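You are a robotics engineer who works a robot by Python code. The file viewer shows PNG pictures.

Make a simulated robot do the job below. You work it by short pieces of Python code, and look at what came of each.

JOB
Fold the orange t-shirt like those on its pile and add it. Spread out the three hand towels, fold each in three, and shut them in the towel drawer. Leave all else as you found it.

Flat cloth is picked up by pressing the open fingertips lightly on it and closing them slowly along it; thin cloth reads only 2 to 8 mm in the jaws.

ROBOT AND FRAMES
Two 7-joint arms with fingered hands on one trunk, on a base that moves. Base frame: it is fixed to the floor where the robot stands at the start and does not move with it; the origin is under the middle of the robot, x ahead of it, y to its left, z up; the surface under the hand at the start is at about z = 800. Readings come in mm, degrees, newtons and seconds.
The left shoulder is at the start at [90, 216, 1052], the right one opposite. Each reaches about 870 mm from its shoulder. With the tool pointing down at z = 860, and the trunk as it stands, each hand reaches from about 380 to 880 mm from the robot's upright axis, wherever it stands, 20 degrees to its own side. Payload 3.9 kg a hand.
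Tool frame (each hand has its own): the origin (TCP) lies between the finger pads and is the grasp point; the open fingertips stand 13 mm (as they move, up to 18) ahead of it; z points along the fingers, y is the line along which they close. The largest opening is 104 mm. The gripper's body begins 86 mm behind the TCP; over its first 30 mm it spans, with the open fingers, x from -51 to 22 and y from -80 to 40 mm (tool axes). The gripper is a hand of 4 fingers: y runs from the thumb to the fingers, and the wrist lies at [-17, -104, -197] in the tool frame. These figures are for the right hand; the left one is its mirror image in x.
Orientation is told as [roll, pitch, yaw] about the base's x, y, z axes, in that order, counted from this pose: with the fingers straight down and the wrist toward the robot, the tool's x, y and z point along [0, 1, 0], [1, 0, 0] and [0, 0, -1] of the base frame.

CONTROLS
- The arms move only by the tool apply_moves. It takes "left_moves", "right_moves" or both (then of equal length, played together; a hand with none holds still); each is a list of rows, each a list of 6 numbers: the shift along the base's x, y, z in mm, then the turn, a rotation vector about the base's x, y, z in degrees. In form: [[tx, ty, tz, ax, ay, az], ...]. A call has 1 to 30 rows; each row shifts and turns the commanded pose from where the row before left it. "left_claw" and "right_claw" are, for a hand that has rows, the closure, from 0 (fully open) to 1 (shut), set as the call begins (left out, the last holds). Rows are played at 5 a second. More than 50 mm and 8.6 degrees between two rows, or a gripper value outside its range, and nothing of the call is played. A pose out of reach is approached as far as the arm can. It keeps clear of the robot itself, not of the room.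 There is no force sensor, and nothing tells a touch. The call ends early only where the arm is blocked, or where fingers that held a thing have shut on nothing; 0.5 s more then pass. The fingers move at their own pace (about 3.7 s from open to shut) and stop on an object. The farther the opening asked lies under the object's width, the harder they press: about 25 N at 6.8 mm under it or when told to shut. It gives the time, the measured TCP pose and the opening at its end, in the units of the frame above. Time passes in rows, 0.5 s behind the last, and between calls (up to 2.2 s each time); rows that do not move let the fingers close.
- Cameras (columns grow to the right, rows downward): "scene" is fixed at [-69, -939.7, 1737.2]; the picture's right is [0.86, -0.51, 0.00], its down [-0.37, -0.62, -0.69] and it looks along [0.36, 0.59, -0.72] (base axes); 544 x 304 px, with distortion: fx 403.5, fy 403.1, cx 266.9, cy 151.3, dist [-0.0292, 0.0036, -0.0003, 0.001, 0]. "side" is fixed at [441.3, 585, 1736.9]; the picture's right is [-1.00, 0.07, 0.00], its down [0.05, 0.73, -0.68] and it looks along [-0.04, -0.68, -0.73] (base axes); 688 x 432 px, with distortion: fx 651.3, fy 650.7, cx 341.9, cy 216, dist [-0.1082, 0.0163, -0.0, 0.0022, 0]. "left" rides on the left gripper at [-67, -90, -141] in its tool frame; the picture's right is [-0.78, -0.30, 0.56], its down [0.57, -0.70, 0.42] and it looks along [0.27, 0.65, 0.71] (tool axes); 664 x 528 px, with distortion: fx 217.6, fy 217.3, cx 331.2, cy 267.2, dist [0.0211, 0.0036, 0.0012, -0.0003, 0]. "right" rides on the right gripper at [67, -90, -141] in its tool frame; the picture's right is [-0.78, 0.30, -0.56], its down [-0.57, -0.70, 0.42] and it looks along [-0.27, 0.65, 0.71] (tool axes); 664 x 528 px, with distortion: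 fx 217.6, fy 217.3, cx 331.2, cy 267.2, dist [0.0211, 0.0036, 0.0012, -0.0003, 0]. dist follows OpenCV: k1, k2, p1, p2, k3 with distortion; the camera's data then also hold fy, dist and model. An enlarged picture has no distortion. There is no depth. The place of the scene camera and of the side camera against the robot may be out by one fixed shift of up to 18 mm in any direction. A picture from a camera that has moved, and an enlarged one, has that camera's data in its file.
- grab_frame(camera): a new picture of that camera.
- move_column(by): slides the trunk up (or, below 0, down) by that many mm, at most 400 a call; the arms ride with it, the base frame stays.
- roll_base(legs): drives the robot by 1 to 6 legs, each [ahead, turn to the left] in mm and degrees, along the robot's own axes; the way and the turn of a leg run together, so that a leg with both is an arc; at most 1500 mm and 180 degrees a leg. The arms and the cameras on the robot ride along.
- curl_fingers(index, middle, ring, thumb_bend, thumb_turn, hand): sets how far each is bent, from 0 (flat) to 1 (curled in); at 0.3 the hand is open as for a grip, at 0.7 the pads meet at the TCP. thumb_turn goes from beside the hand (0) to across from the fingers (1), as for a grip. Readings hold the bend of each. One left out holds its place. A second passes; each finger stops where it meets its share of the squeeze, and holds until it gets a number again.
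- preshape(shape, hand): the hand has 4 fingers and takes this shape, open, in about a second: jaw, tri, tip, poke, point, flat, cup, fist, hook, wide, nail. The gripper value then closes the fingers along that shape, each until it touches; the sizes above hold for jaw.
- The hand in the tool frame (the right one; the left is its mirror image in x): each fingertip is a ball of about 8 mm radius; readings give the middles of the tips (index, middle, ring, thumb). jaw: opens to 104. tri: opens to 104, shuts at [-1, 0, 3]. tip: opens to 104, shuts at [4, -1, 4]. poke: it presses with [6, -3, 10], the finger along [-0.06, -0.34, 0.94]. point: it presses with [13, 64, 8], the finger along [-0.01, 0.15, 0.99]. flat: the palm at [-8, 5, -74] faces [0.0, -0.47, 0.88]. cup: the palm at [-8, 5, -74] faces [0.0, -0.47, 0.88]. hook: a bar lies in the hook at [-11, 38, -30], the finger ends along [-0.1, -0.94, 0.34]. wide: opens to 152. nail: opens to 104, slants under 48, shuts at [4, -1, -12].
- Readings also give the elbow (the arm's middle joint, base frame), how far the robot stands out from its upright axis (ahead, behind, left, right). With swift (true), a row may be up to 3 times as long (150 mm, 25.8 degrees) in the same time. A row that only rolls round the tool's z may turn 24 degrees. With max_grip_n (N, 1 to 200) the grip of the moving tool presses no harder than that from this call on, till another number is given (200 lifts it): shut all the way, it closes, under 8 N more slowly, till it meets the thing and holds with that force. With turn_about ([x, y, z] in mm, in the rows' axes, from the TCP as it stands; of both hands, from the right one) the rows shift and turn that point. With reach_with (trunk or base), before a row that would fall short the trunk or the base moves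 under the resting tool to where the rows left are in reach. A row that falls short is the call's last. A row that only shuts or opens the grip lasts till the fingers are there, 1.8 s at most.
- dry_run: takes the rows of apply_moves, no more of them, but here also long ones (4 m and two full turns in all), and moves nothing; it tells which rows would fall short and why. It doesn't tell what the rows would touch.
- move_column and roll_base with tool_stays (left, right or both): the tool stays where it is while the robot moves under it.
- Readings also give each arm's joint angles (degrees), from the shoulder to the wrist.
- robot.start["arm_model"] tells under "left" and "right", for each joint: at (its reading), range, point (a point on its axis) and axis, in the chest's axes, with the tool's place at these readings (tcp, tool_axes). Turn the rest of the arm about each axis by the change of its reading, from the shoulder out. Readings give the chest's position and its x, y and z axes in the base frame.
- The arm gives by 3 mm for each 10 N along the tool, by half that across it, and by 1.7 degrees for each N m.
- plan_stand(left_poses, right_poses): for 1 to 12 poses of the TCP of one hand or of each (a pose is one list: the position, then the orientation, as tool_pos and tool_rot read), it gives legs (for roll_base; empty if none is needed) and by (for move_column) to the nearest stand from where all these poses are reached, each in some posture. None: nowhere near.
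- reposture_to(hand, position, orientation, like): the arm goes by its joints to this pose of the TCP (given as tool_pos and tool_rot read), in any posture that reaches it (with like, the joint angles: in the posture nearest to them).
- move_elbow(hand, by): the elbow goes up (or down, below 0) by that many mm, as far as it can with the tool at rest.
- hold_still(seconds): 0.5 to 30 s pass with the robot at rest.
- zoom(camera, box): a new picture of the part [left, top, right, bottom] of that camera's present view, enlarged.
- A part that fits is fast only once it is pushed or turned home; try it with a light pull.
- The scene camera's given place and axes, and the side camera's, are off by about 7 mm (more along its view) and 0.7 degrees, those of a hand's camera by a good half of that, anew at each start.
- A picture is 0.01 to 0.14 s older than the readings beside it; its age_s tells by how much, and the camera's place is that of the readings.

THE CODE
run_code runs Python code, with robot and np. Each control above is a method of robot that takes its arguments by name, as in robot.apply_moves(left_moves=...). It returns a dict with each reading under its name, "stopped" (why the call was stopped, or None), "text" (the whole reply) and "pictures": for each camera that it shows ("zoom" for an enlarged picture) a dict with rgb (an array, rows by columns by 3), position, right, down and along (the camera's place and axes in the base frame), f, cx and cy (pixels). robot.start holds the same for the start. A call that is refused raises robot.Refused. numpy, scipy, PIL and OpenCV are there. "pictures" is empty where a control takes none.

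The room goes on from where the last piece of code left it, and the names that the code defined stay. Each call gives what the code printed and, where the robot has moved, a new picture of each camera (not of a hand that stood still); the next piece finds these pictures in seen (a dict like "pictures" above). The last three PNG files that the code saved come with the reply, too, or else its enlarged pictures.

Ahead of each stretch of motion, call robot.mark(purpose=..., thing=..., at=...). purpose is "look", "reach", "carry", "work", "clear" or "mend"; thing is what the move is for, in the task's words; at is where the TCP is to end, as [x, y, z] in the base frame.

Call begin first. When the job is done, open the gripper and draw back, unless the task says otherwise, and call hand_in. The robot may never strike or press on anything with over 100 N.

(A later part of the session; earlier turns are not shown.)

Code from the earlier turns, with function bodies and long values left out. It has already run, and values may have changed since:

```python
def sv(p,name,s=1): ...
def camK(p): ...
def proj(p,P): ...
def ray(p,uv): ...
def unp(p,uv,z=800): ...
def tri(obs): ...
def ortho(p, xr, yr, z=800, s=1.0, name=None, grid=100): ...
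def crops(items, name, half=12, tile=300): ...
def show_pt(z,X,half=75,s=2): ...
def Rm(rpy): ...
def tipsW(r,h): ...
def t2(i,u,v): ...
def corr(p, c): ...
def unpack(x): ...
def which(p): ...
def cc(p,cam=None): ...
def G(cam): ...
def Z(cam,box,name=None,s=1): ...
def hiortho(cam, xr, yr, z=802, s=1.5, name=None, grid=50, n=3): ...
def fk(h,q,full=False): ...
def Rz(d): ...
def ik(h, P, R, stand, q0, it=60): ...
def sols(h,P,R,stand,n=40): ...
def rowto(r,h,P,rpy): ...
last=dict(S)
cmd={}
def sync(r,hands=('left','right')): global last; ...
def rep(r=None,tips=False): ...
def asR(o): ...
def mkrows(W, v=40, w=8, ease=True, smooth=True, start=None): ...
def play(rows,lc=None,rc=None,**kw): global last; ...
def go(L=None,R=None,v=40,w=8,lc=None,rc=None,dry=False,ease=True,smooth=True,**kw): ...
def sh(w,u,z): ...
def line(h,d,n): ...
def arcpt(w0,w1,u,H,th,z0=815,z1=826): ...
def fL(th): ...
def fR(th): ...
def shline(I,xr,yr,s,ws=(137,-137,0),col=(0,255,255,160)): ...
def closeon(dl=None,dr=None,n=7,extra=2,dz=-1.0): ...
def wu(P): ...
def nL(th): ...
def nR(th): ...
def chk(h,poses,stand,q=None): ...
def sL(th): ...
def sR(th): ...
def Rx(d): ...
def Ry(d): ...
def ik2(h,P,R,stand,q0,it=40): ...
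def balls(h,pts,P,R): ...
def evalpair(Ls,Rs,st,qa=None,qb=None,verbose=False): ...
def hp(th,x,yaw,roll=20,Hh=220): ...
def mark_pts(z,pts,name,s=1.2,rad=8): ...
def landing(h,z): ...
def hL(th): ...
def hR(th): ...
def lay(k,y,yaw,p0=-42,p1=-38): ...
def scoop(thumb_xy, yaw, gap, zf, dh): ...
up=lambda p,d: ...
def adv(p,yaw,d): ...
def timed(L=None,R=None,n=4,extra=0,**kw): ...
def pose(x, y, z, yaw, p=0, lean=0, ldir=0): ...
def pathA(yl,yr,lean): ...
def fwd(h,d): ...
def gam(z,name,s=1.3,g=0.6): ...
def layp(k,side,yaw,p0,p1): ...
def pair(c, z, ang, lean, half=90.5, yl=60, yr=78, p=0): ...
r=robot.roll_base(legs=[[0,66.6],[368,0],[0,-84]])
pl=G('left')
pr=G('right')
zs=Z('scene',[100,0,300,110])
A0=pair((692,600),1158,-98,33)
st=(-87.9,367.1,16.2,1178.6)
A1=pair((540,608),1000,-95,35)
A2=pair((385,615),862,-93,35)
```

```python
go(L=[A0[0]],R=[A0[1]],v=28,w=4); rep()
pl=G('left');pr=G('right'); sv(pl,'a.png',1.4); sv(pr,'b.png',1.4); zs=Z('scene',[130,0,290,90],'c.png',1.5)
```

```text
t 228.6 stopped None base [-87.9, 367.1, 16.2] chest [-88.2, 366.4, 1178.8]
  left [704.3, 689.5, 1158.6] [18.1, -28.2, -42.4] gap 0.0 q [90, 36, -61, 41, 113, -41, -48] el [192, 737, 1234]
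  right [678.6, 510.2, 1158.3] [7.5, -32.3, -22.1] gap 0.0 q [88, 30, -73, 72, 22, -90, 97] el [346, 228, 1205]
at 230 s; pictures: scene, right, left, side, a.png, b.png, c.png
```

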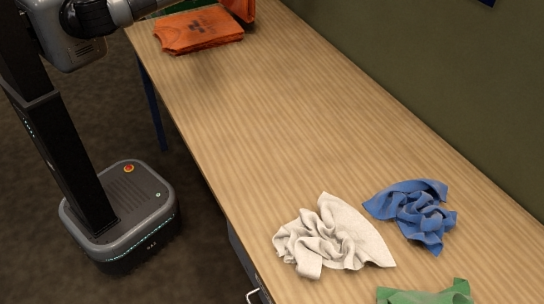

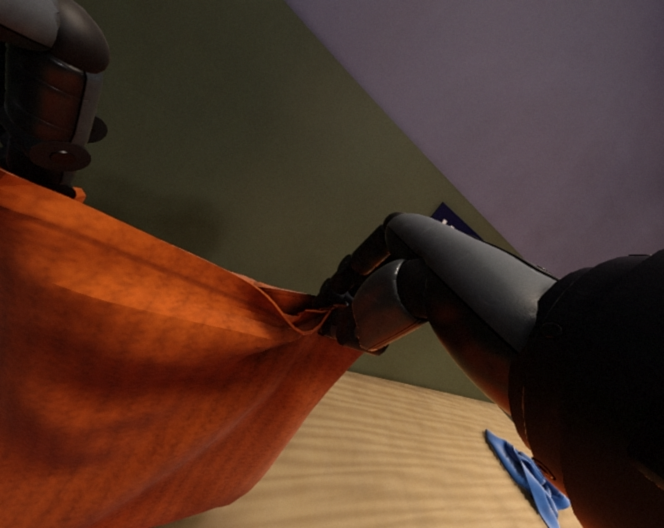

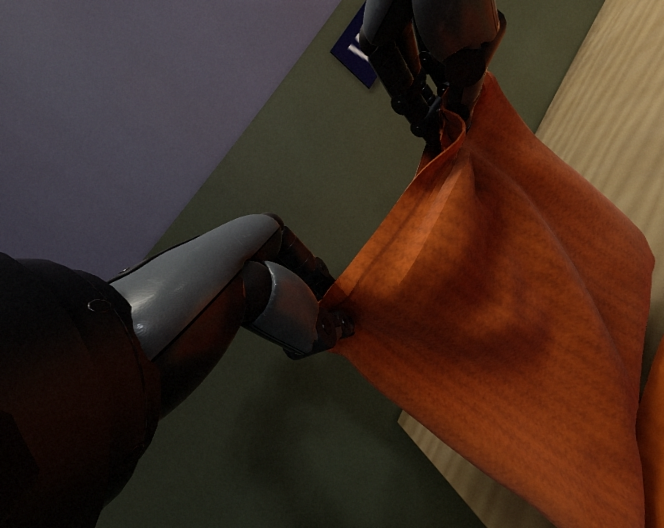

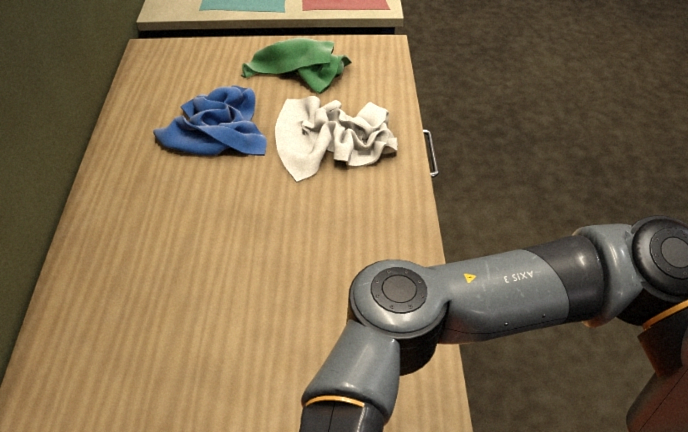

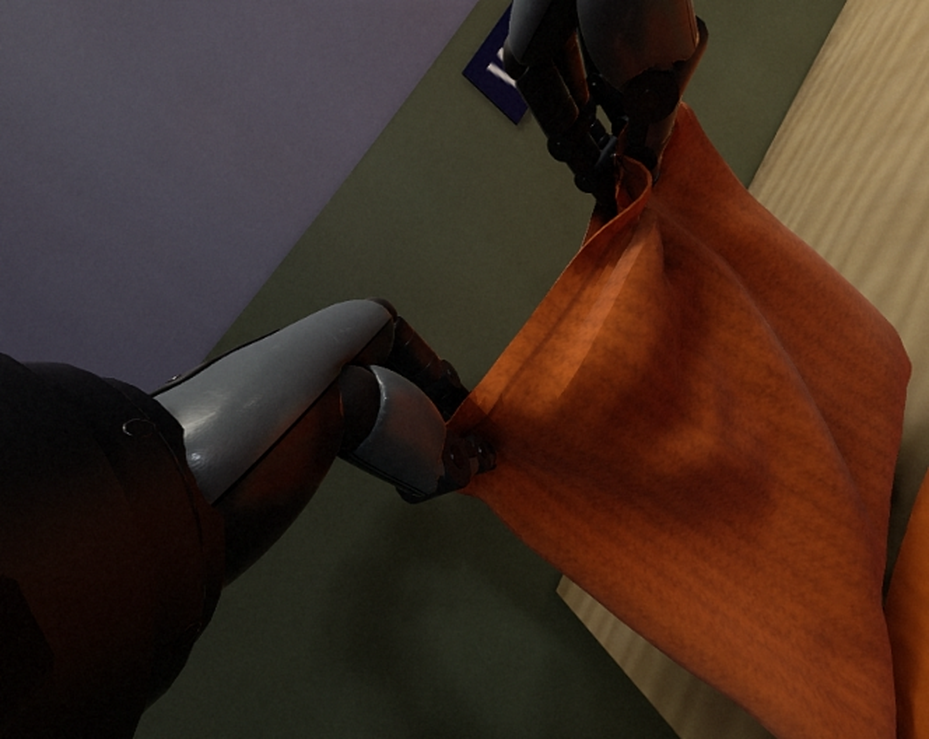

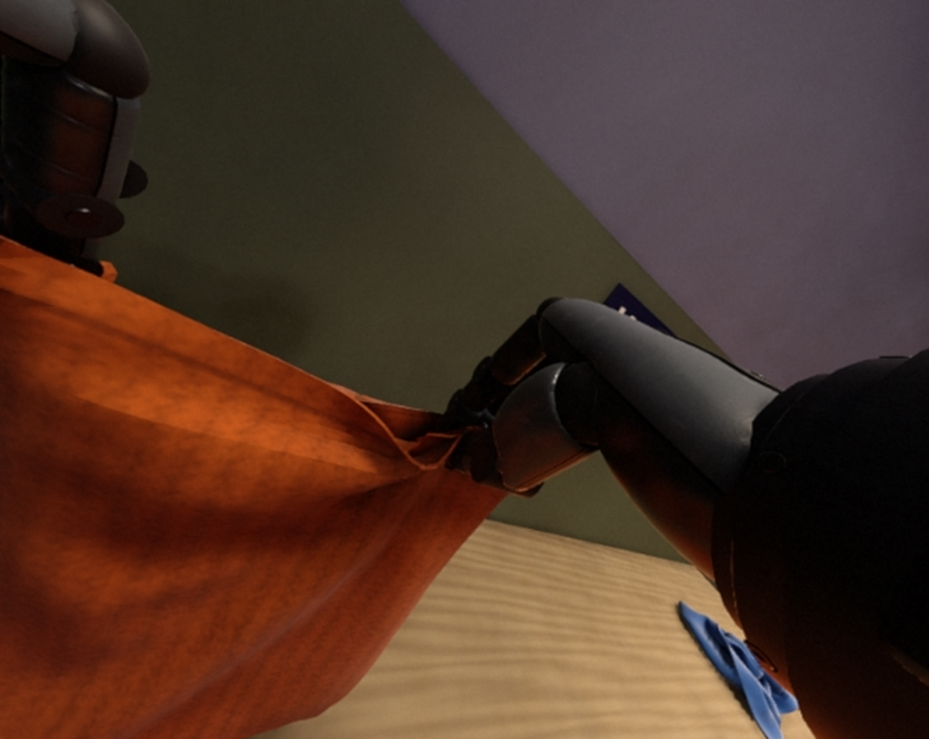

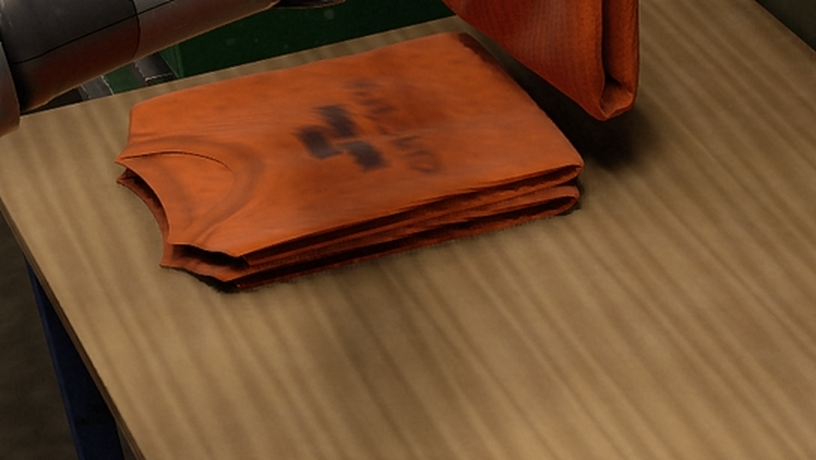

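```python
print('right bottom corner',tri([(pl,(654,262)),(pr,(232,503)),(zs,np.array([603,118])/1.5)]))
print(tri([(pl,(654,262)),(zs,np.array([603,118])/1.5)]))
for z in (860,875): print(z,unp(zs,np.array([[603,118],[635,103],[445,3]])/1.5,z), unp(pl,np.array([(654,262),(641,400),(643,520)]),z))
print('pile',unp(zs,np.array([[583,163],[475,33],[130,105],[245,256]])/1.5,836))
```

```text
right bottom corner (array([672.9, 464.3, 871.5]), [2.0, 5.4, 7.4])
(array([675.3, 463.3, 872.3]), [4.7, 4.7])
860 [[692.1 486.2 860. ]
 [728.6 494.8 860. ]
 [670.1 747.8 860. ]] [[675.2 457.3 860. ]
 [666.2 615.2 860. ]
 [657.8 708.4 860. ]]
875 [[679.  461.7 875. ]
 [714.9 470.2 875. ]
 [657.3 718.8 875. ]] [[669.3 467.5 875. ]
 [660.7 618.8 875. ]
 [652.7 708.  875. ]]
pile [[660.9 466.8 836. ]
 [687.7 725.  836. ]
 [363.6 759.2 836. ]
 [357.3 478.  836. ]]
at 230 s; pictures: none, as the robot has not moved
```

```python
B=[pair((669,601),1124,-103,33),pair((615,604),1085,-100,34),pair((520,609),1003,-96,35)]
go(L=[b[0] for b in B],R=[b[1] for b in B],v=22,w=4); rep()
pl=G('left');pr=G('right'); sv(pl,'a.png',1.4); sv(pr,'b.png',1.4); zs=Z('scene',[130,0,290,90],'c.png',1.5)
```

```text
t 234.6 stopped None base [-87.9, 367.1, 16.2] chest [-87.8, 366.4, 1178.1]
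  left [528.7, 699.7, 1003.2] [18.9, -29.7, -41.0] gap 0.0 q [58, 74, -68, 107, 55, -9, 12] el [22, 879, 1170]
  right [509.4, 520.0, 1003.8] [8.2, -33.9, -20.5] gap 0.0 q [72, 30, -83, 103, 9, -112, 117] el [340, 199, 1120]
at 235 s; pictures: scene, right, left, side, a.png, b.png, c.png
```

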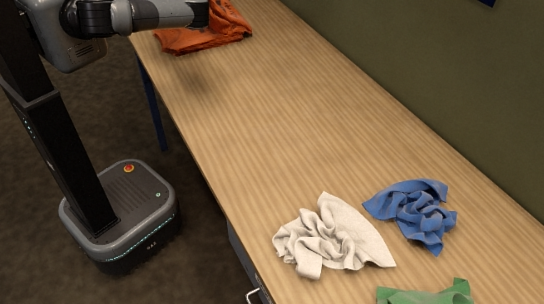

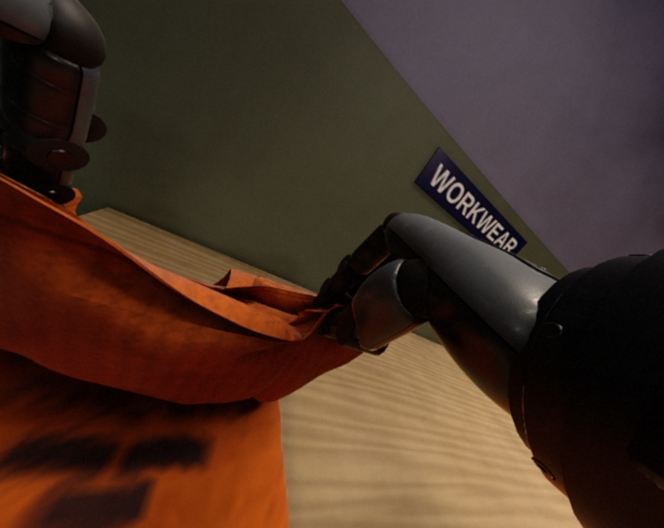

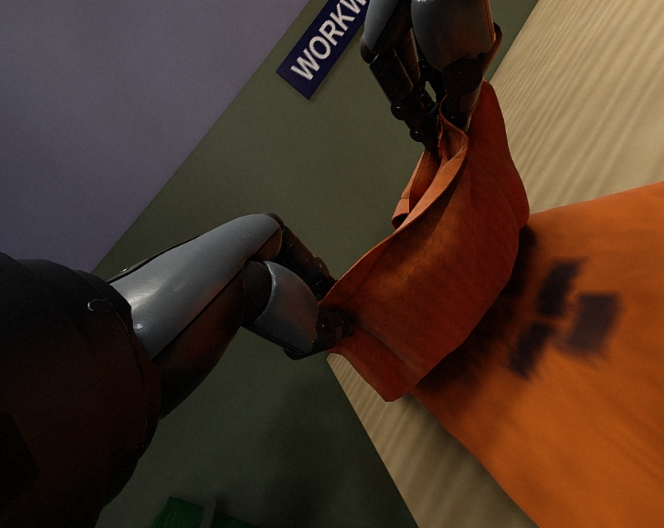

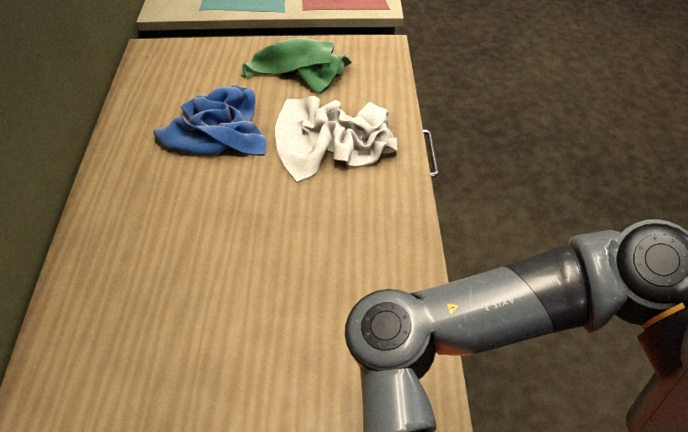

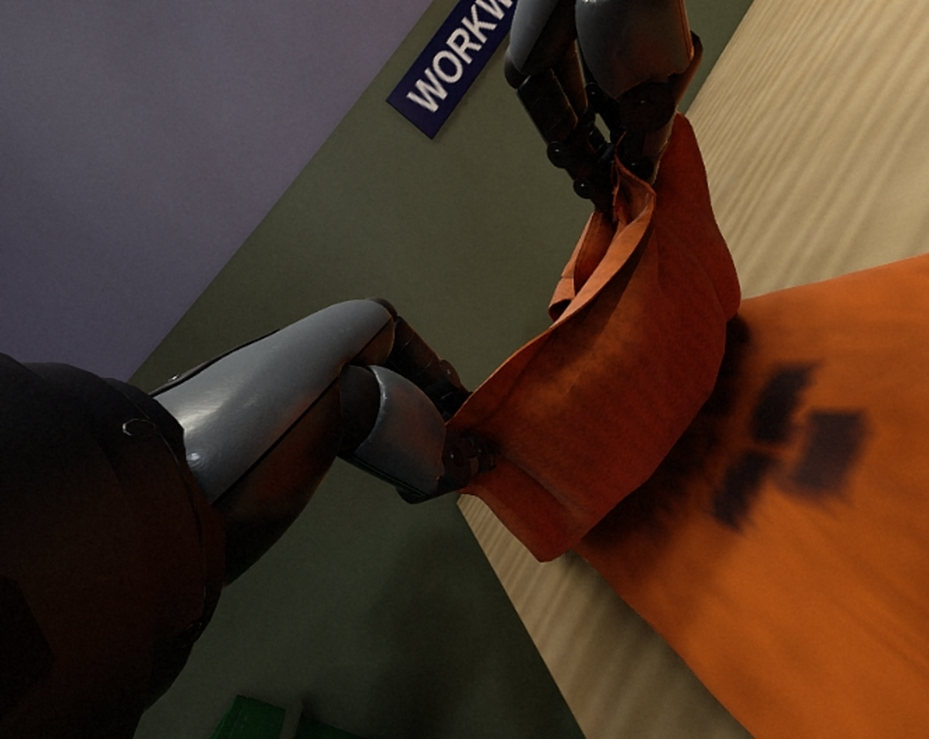

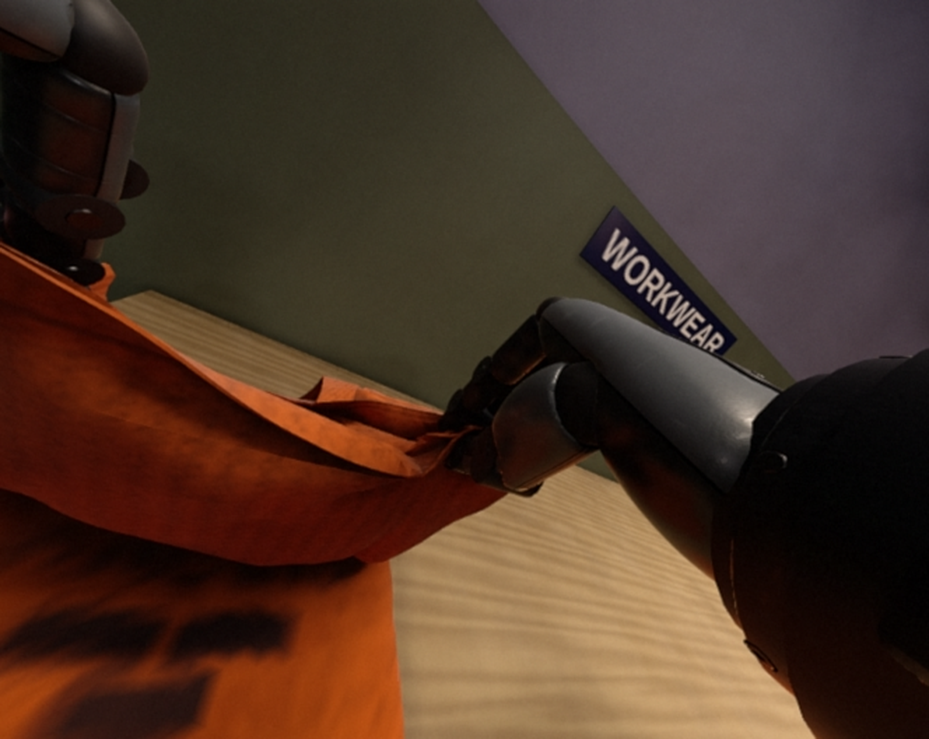

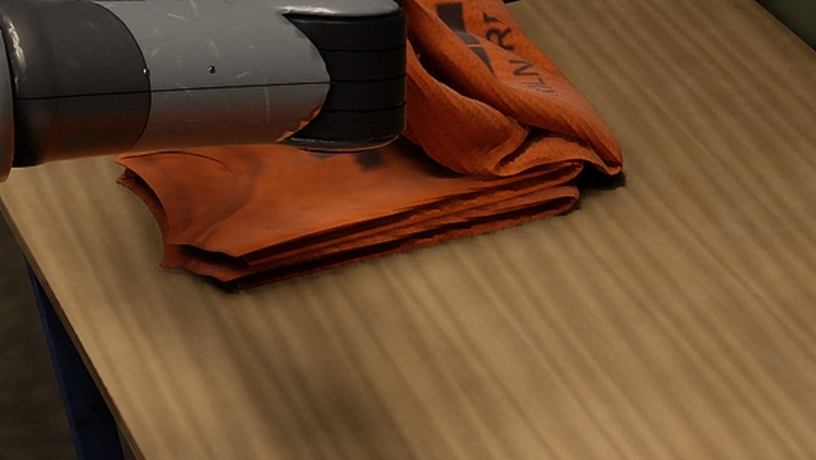

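```python
B=[pair((440,613),955,-94,35)]
_=go(L=[b[0] for b in B],R=[b[1] for b in B],v=18,w=4,dry=True)
go(L=[b[0] for b in B],R=[b[1] for b in B],v=18,w=4); rep()
pl=G('left');pr=G('right'); sv(pl,'a.png',1.4); sv(pr,'b.png',1.4); zs=Z('scene',[130,0,290,90],'c.png',1.5)
```

```text
7 rows: every row is in reach
left fingertips at the last pose, as now bent (base frame): [[447.0, 695.0, 953.0], [456.0, 711.0, 956.0], [459.0, 728.0, 964.0], [437.0, 710.0, 946.0]]
right fingertips at the last pose, as now bent (base frame): [[438.0, 529.0, 955.0], [439.0, 510.0, 952.0], [426.0, 495.0, 952.0], [423.0, 521.0, 947.0]]
t 237.5 stopped None base [-87.9, 367.1, 16.2] chest [-87.8, 366.3, 1178.6]
  left [445.9, 704.0, 955.6] [19.5, -29.7, -39.2] gap 0.0 q [26, 76, -46, 119, 32, -11, 22] el [-61, 885, 1115]
  right [432.3, 522.7, 956.1] [8.0, -34.2, -18.6] gap 0.0 q [87, 27, -104, 113, 28, -116, 142] el [345, 236, 1184]
at 238 s; pictures: scene, right, left, side, a.png, b.png, c.png
```

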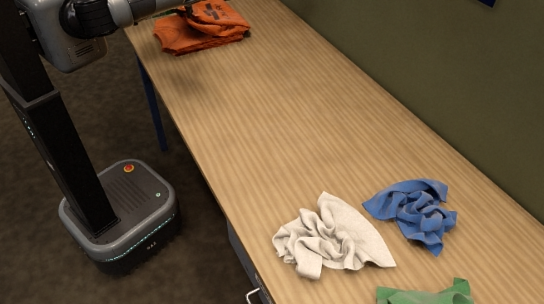

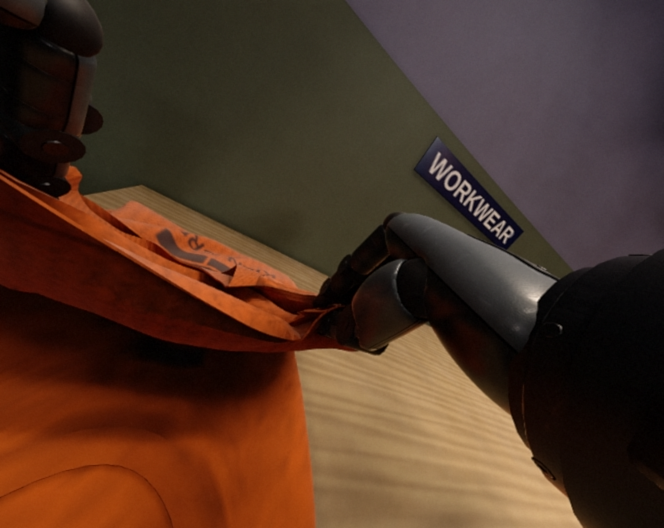

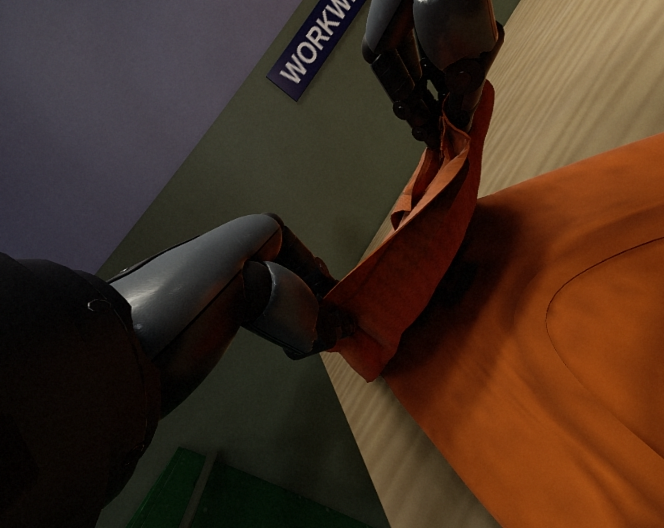

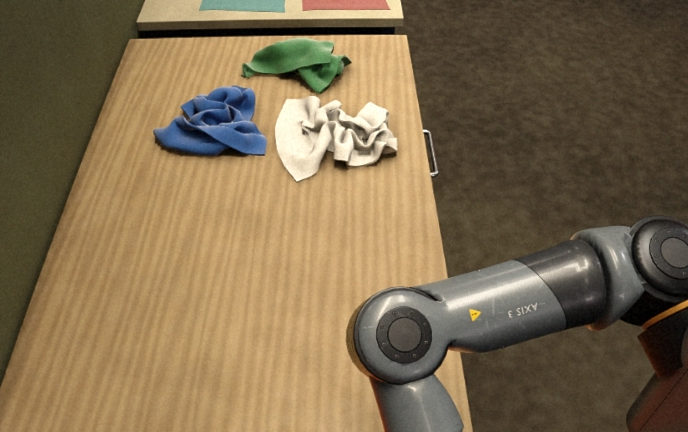

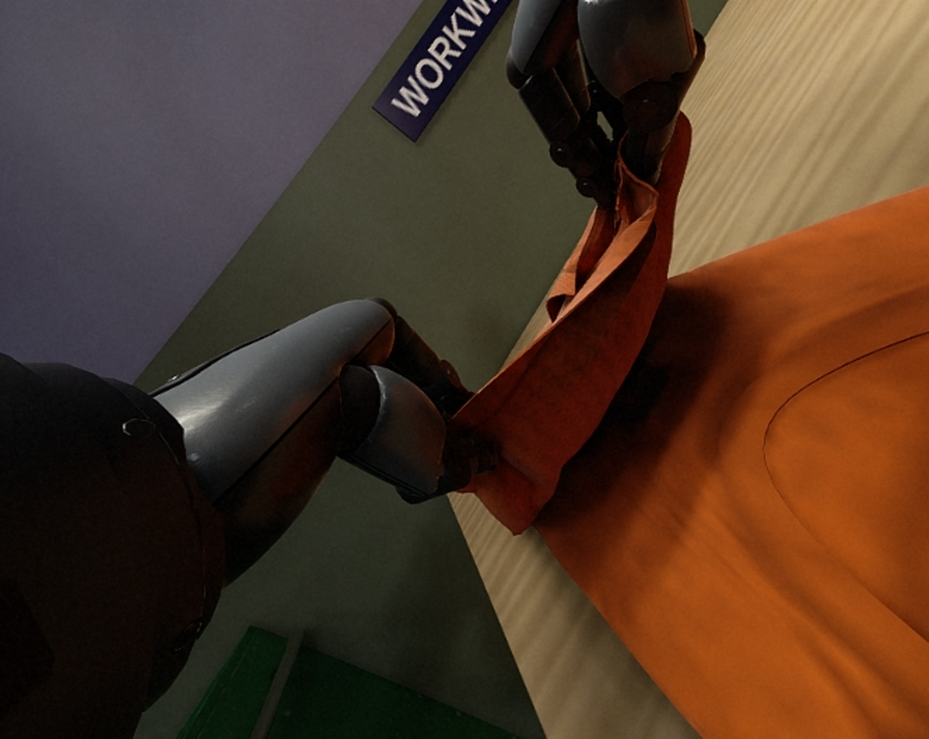

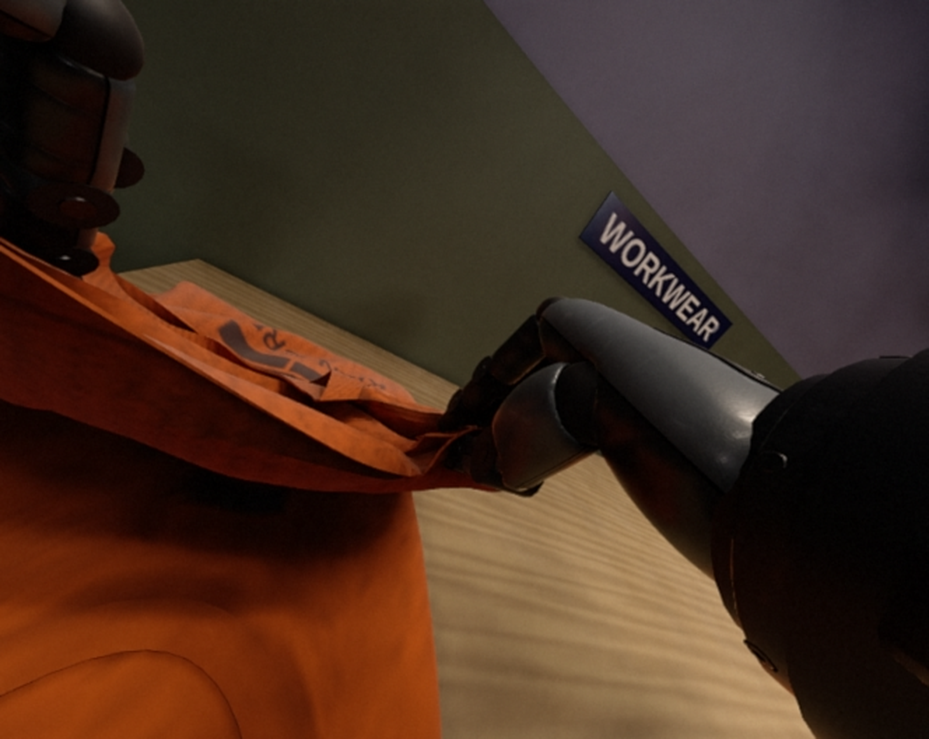

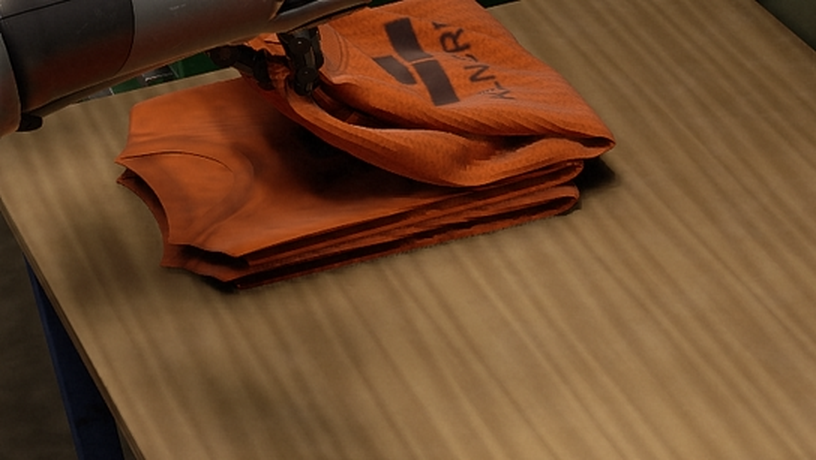

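```python
B=[pair((392,615),915,-93,37),pair((373,616),868,-93,40)]
_=go(L=[b[0] for b in B],R=[b[1] for b in B],v=16,w=4,dry=True)
print(evalpair([b[0] for b in B],[b[1] for b in B],st,last['left_joint angles'],last['right_joint angles'],True)[:2])
```

```text
9 rows: every row is in reach
left fingertips at the last pose, as now bent (base frame): [[379.0, 699.0, 866.0], [387.0, 714.0, 870.0], [389.0, 731.0, 878.0], [370.0, 713.0, 858.0]]
right fingertips at the last pose, as now bent (base frame): [[373.0, 531.0, 868.0], [374.0, 513.0, 866.0], [362.0, 497.0, 864.0], [359.0, 523.0, 859.0]]
 L [397 705 915] [  6  72 -35 121  15  -7  27] e0 elz1077 | R [387 525 915] [  96   18 -115  115   39 -115  160] e0 elz1208 | m0 clr32
 L [378 706 868] [ -4  63 -31 117  10  -2  19] e0 elz1034 | R [368 526 868] [  39   14  -86   97  -33 -115  113] e8 elz958 | m-8 clr32
(np.float64(-7.84573650241363), np.float64(31.676850930671478))
at 238 s; pictures: scene, side
```

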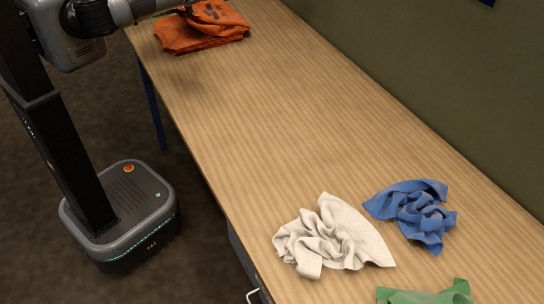

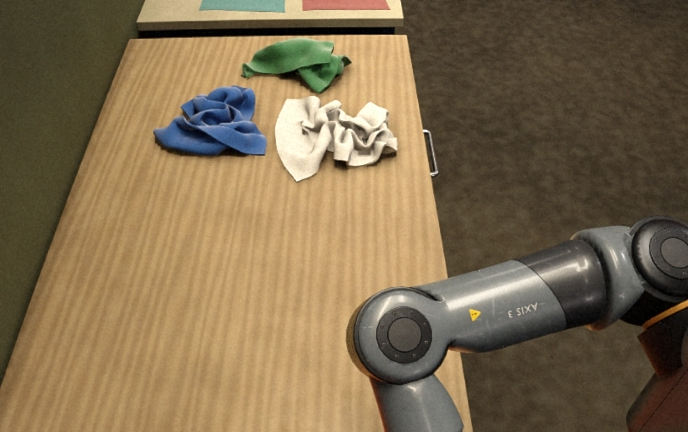

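```python
r=robot.roll_base(legs=[[-90,-7]],tool_stays='both'); sync(r); rep()
_=go(L=[b[0] for b in B],R=[b[1] for b in B],v=16,w=4,dry=True)
go(L=[b[0] for b in B],R=[b[1] for b in B],v=16,w=4); rep()
pl=G('left');pr=G('right'); sv(pl,'a.png',1.4); sv(pr,'b.png',1.4); zs=Z('scene',[130,0,290,90],'c.png',1.5)
```

```text
t 240.7 stopped None base [-175.1, 346.5, 9.1] chest [-174.9, 346.8, 1178.3]
  left [446.9, 703.3, 955.3] [19.1, -29.8, -39.4] gap 0.0 q [37, 78, -55, 105, 42, -4, 19] el [-63, 859, 1141]
  right [433.4, 523.0, 956.5] [8.2, -34.3, -18.6] gap 0.0 q [91, 18, -104, 91, 27, -97, 134] el [231, 218, 1187]
9 rows: every row is in reach
left fingertips at the last pose, as now bent (base frame): [[380.0, 698.0, 865.0], [388.0, 714.0, 870.0], [390.0, 731.0, 878.0], [370.0, 713.0, 858.0]]
right fingertips at the last pose, as now bent (base frame): [[374.0, 532.0, 867.0], [375.0, 513.0, 865.0], [363.0, 497.0, 863.0], [360.0, 524.0, 858.0]]
t 243.7 stopped None base [-175.1, 346.5, 9.1] chest [-174.9, 346.7, 1179.5]
  left [377.5, 706.8, 868.7] [22.8, -33.6, -39.8] gap 0.0 q [3, 64, -30, 108, 22, -1, 14] el [-146, 834, 1041]
  right [369.1, 525.7, 867.8] [9.8, -38.8, -18.4] gap 0.0 q [83, 8, -114, 88, 21, -105, 145] el [214, 246, 1130]
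at 244 s; pictures: scene, right, left, side, a.png, b.png, c.png
```

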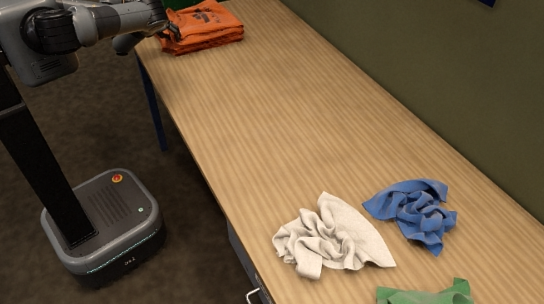

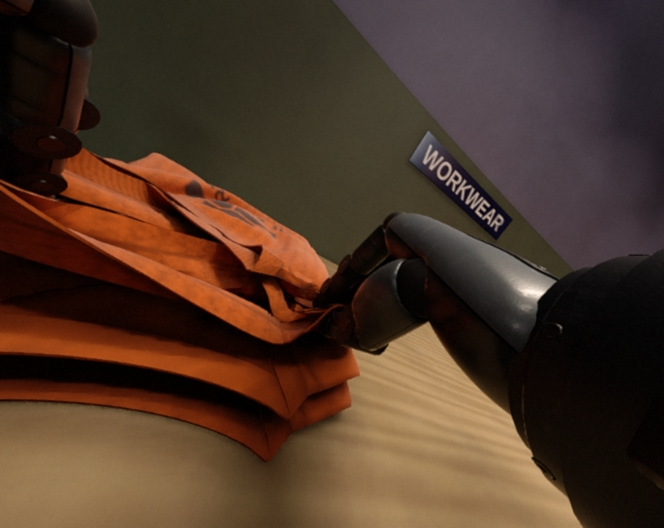

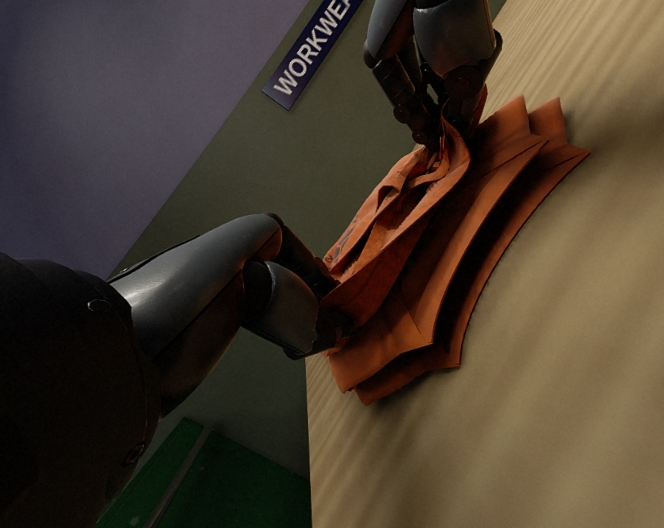

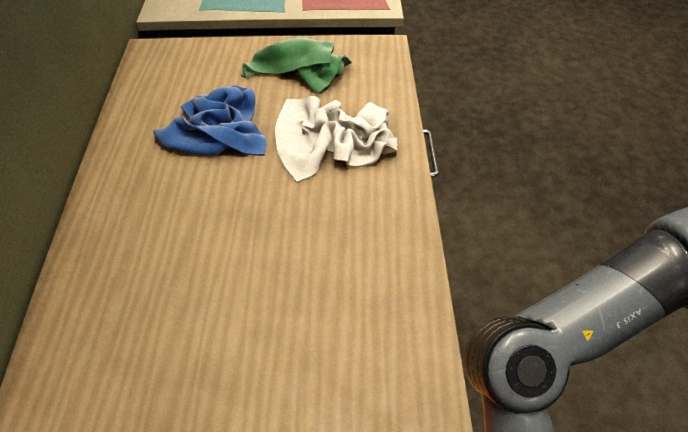

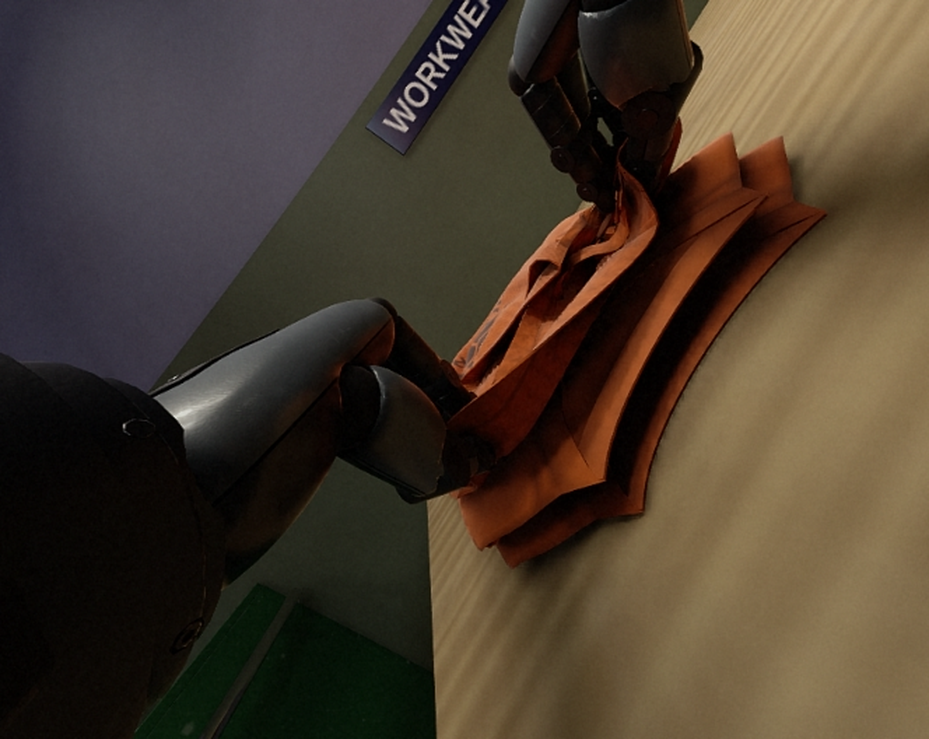

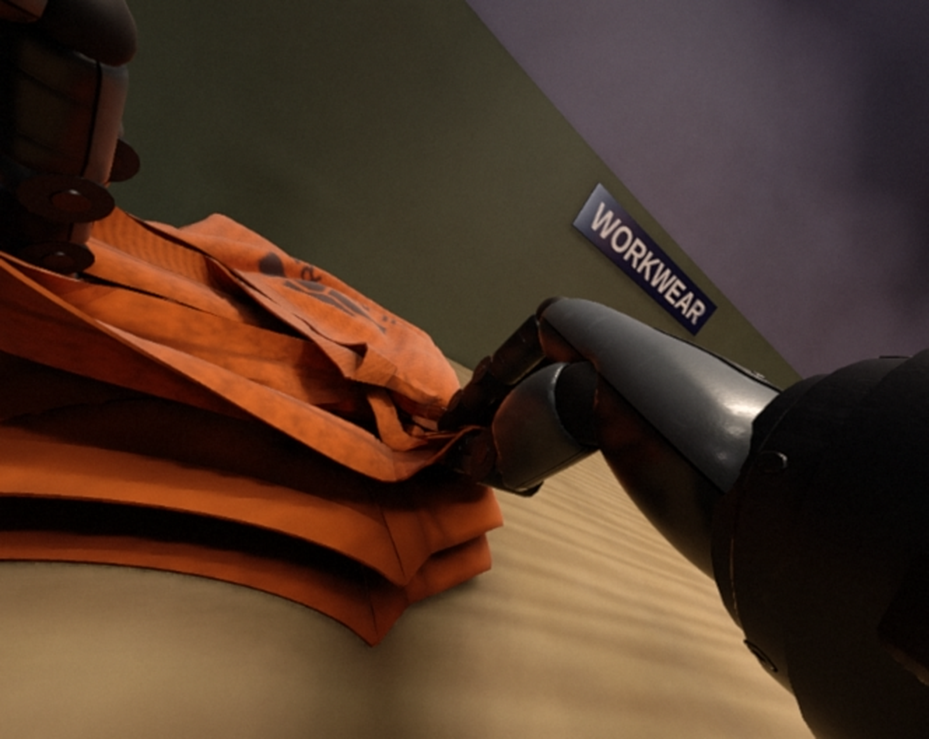

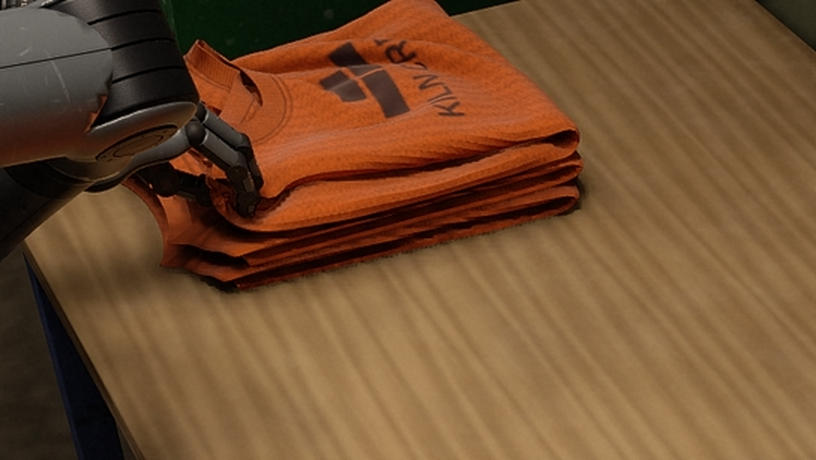

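```python
robot.mark(purpose='clear',thing='folded orange t-shirt',at=[280,706,960])
Lw=[(cmd['left'][0]+[-40,0,10],None),(cmd['left'][0]+[-80,0,45],None),(cmd['left'][0]+[-85,0,110],None)]
Rw=[(cmd['right'][0]+[-40,0,10],None),(cmd['right'][0]+[-75,0,45],None),(cmd['right'][0]+[-75,0,110],None)]
_=go(L=Lw,R=Rw,v=14,dry=True)
play({h:line(h,[0,0,3],5) for h in ('left','right')},lc=0.68,rc=0.68)
go(L=Lw,R=Rw,v=14); rep()
pl=G('left');pr=G('right'); sv(pl,'a.png',1.4); sv(pr,'b.png',1.4); zs=Z('scene',[130,0,290,90],'c.png',1.5)
```

```text
13 rows: every row is in reach
left fingertips at the last pose, as now bent (base frame): [[295.0, 698.0, 975.0], [303.0, 714.0, 980.0], [305.0, 731.0, 988.0], [285.0, 713.0, 968.0]]
right fingertips at the last pose, as now bent (base frame): [[299.0, 532.0, 977.0], [300.0, 513.0, 975.0], [288.0, 497.0, 973.0], [285.0, 524.0, 968.0]]
t 249.2 stopped None base [-175.1, 346.5, 9.1] chest [-174.9, 347.0, 1178.2]
  left [292.8, 706.0, 978.1] [22.8, -34.0, -39.9] gap 32.8 q [-28, 79, 1, 130, 23, -3, 24] el [-232, 850, 1127]
  right [293.2, 526.2, 977.4] [9.8, -38.7, -18.4] gap 32.5 q [104, 11, -108, 112, 42, -115, 153] el [211, 266, 1240]
at 249 s; pictures: scene, right, left, side, a.png, b.png, c.png
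```

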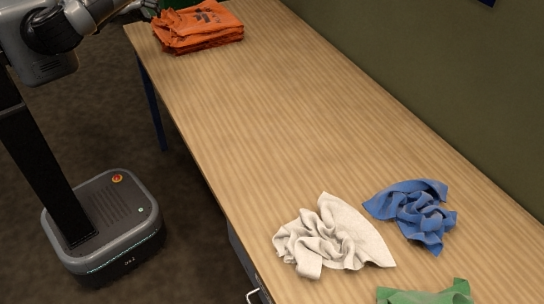

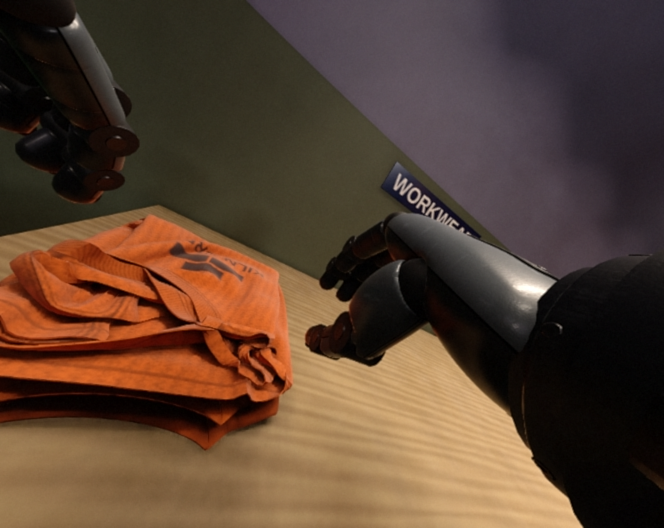

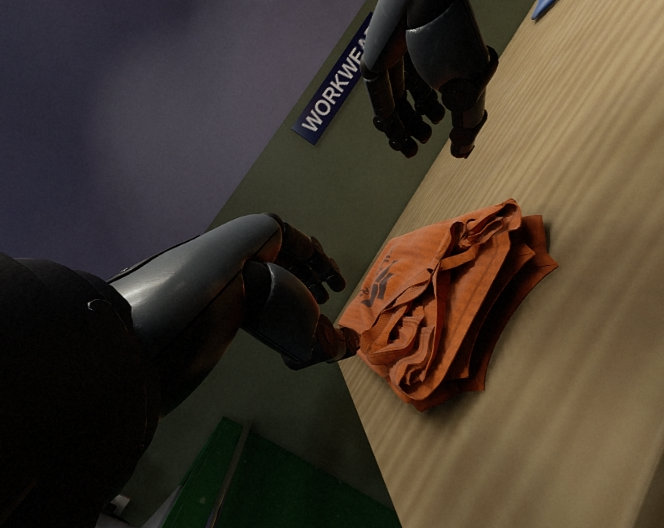

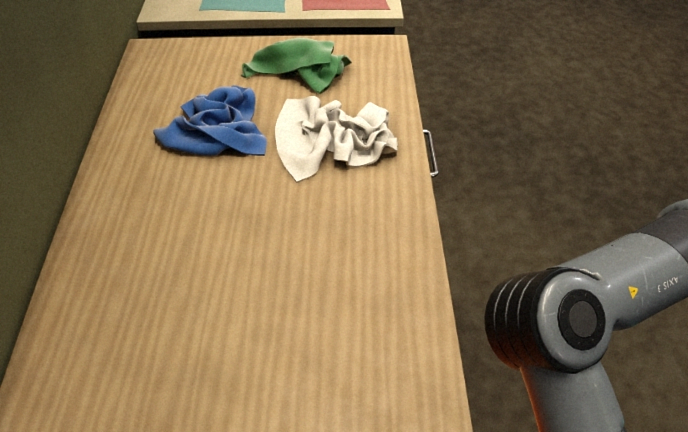

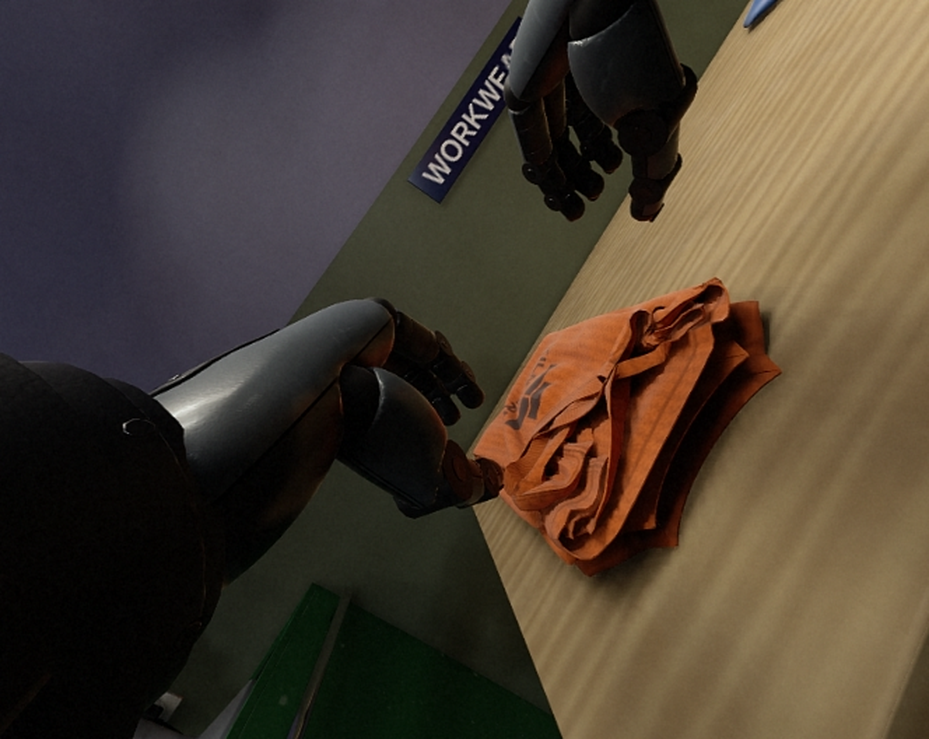

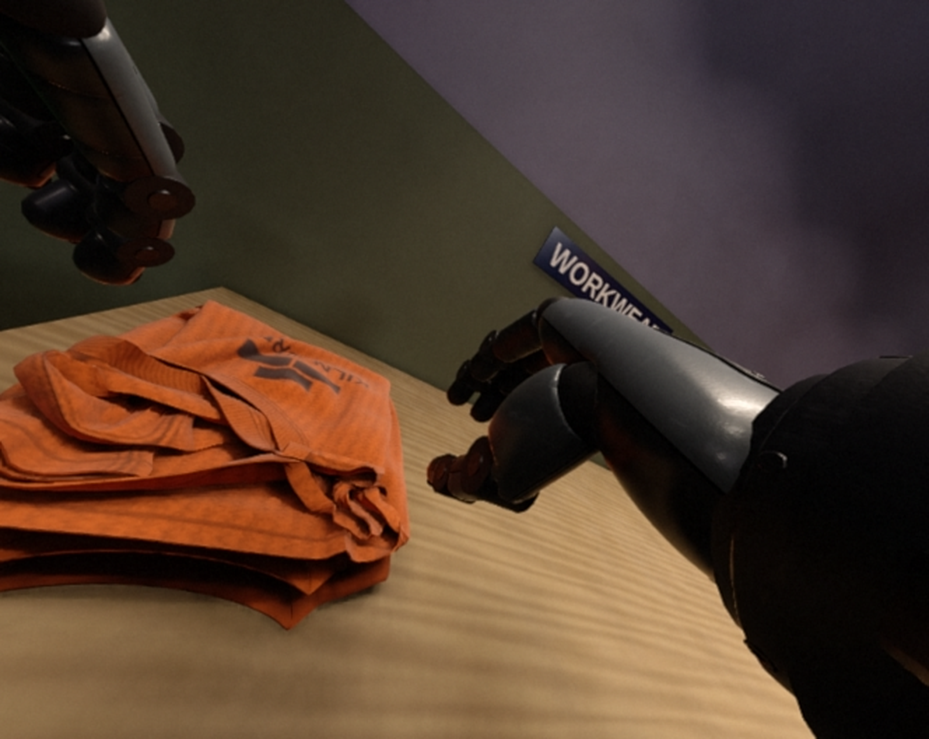

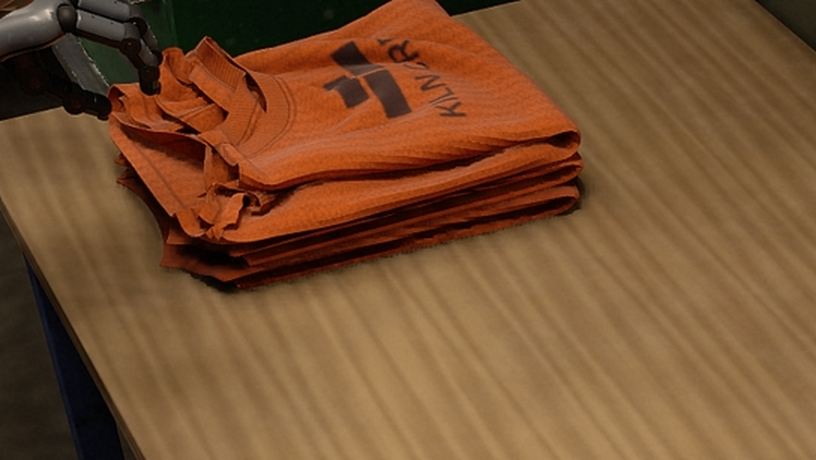

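```python
zl=Z('left',[330,180,570,420]); zr=Z('right',[0,200,300,440]); zs=Z('scene',[145,0,250,60])
gam(zl,'a.png',1.6,0.8); gam(zr,'b.png',1.6,0.8); gam(zs,'c.png',2,0.8)
```

```text
at 249 s; pictures: a.png, b.png, c.png
```

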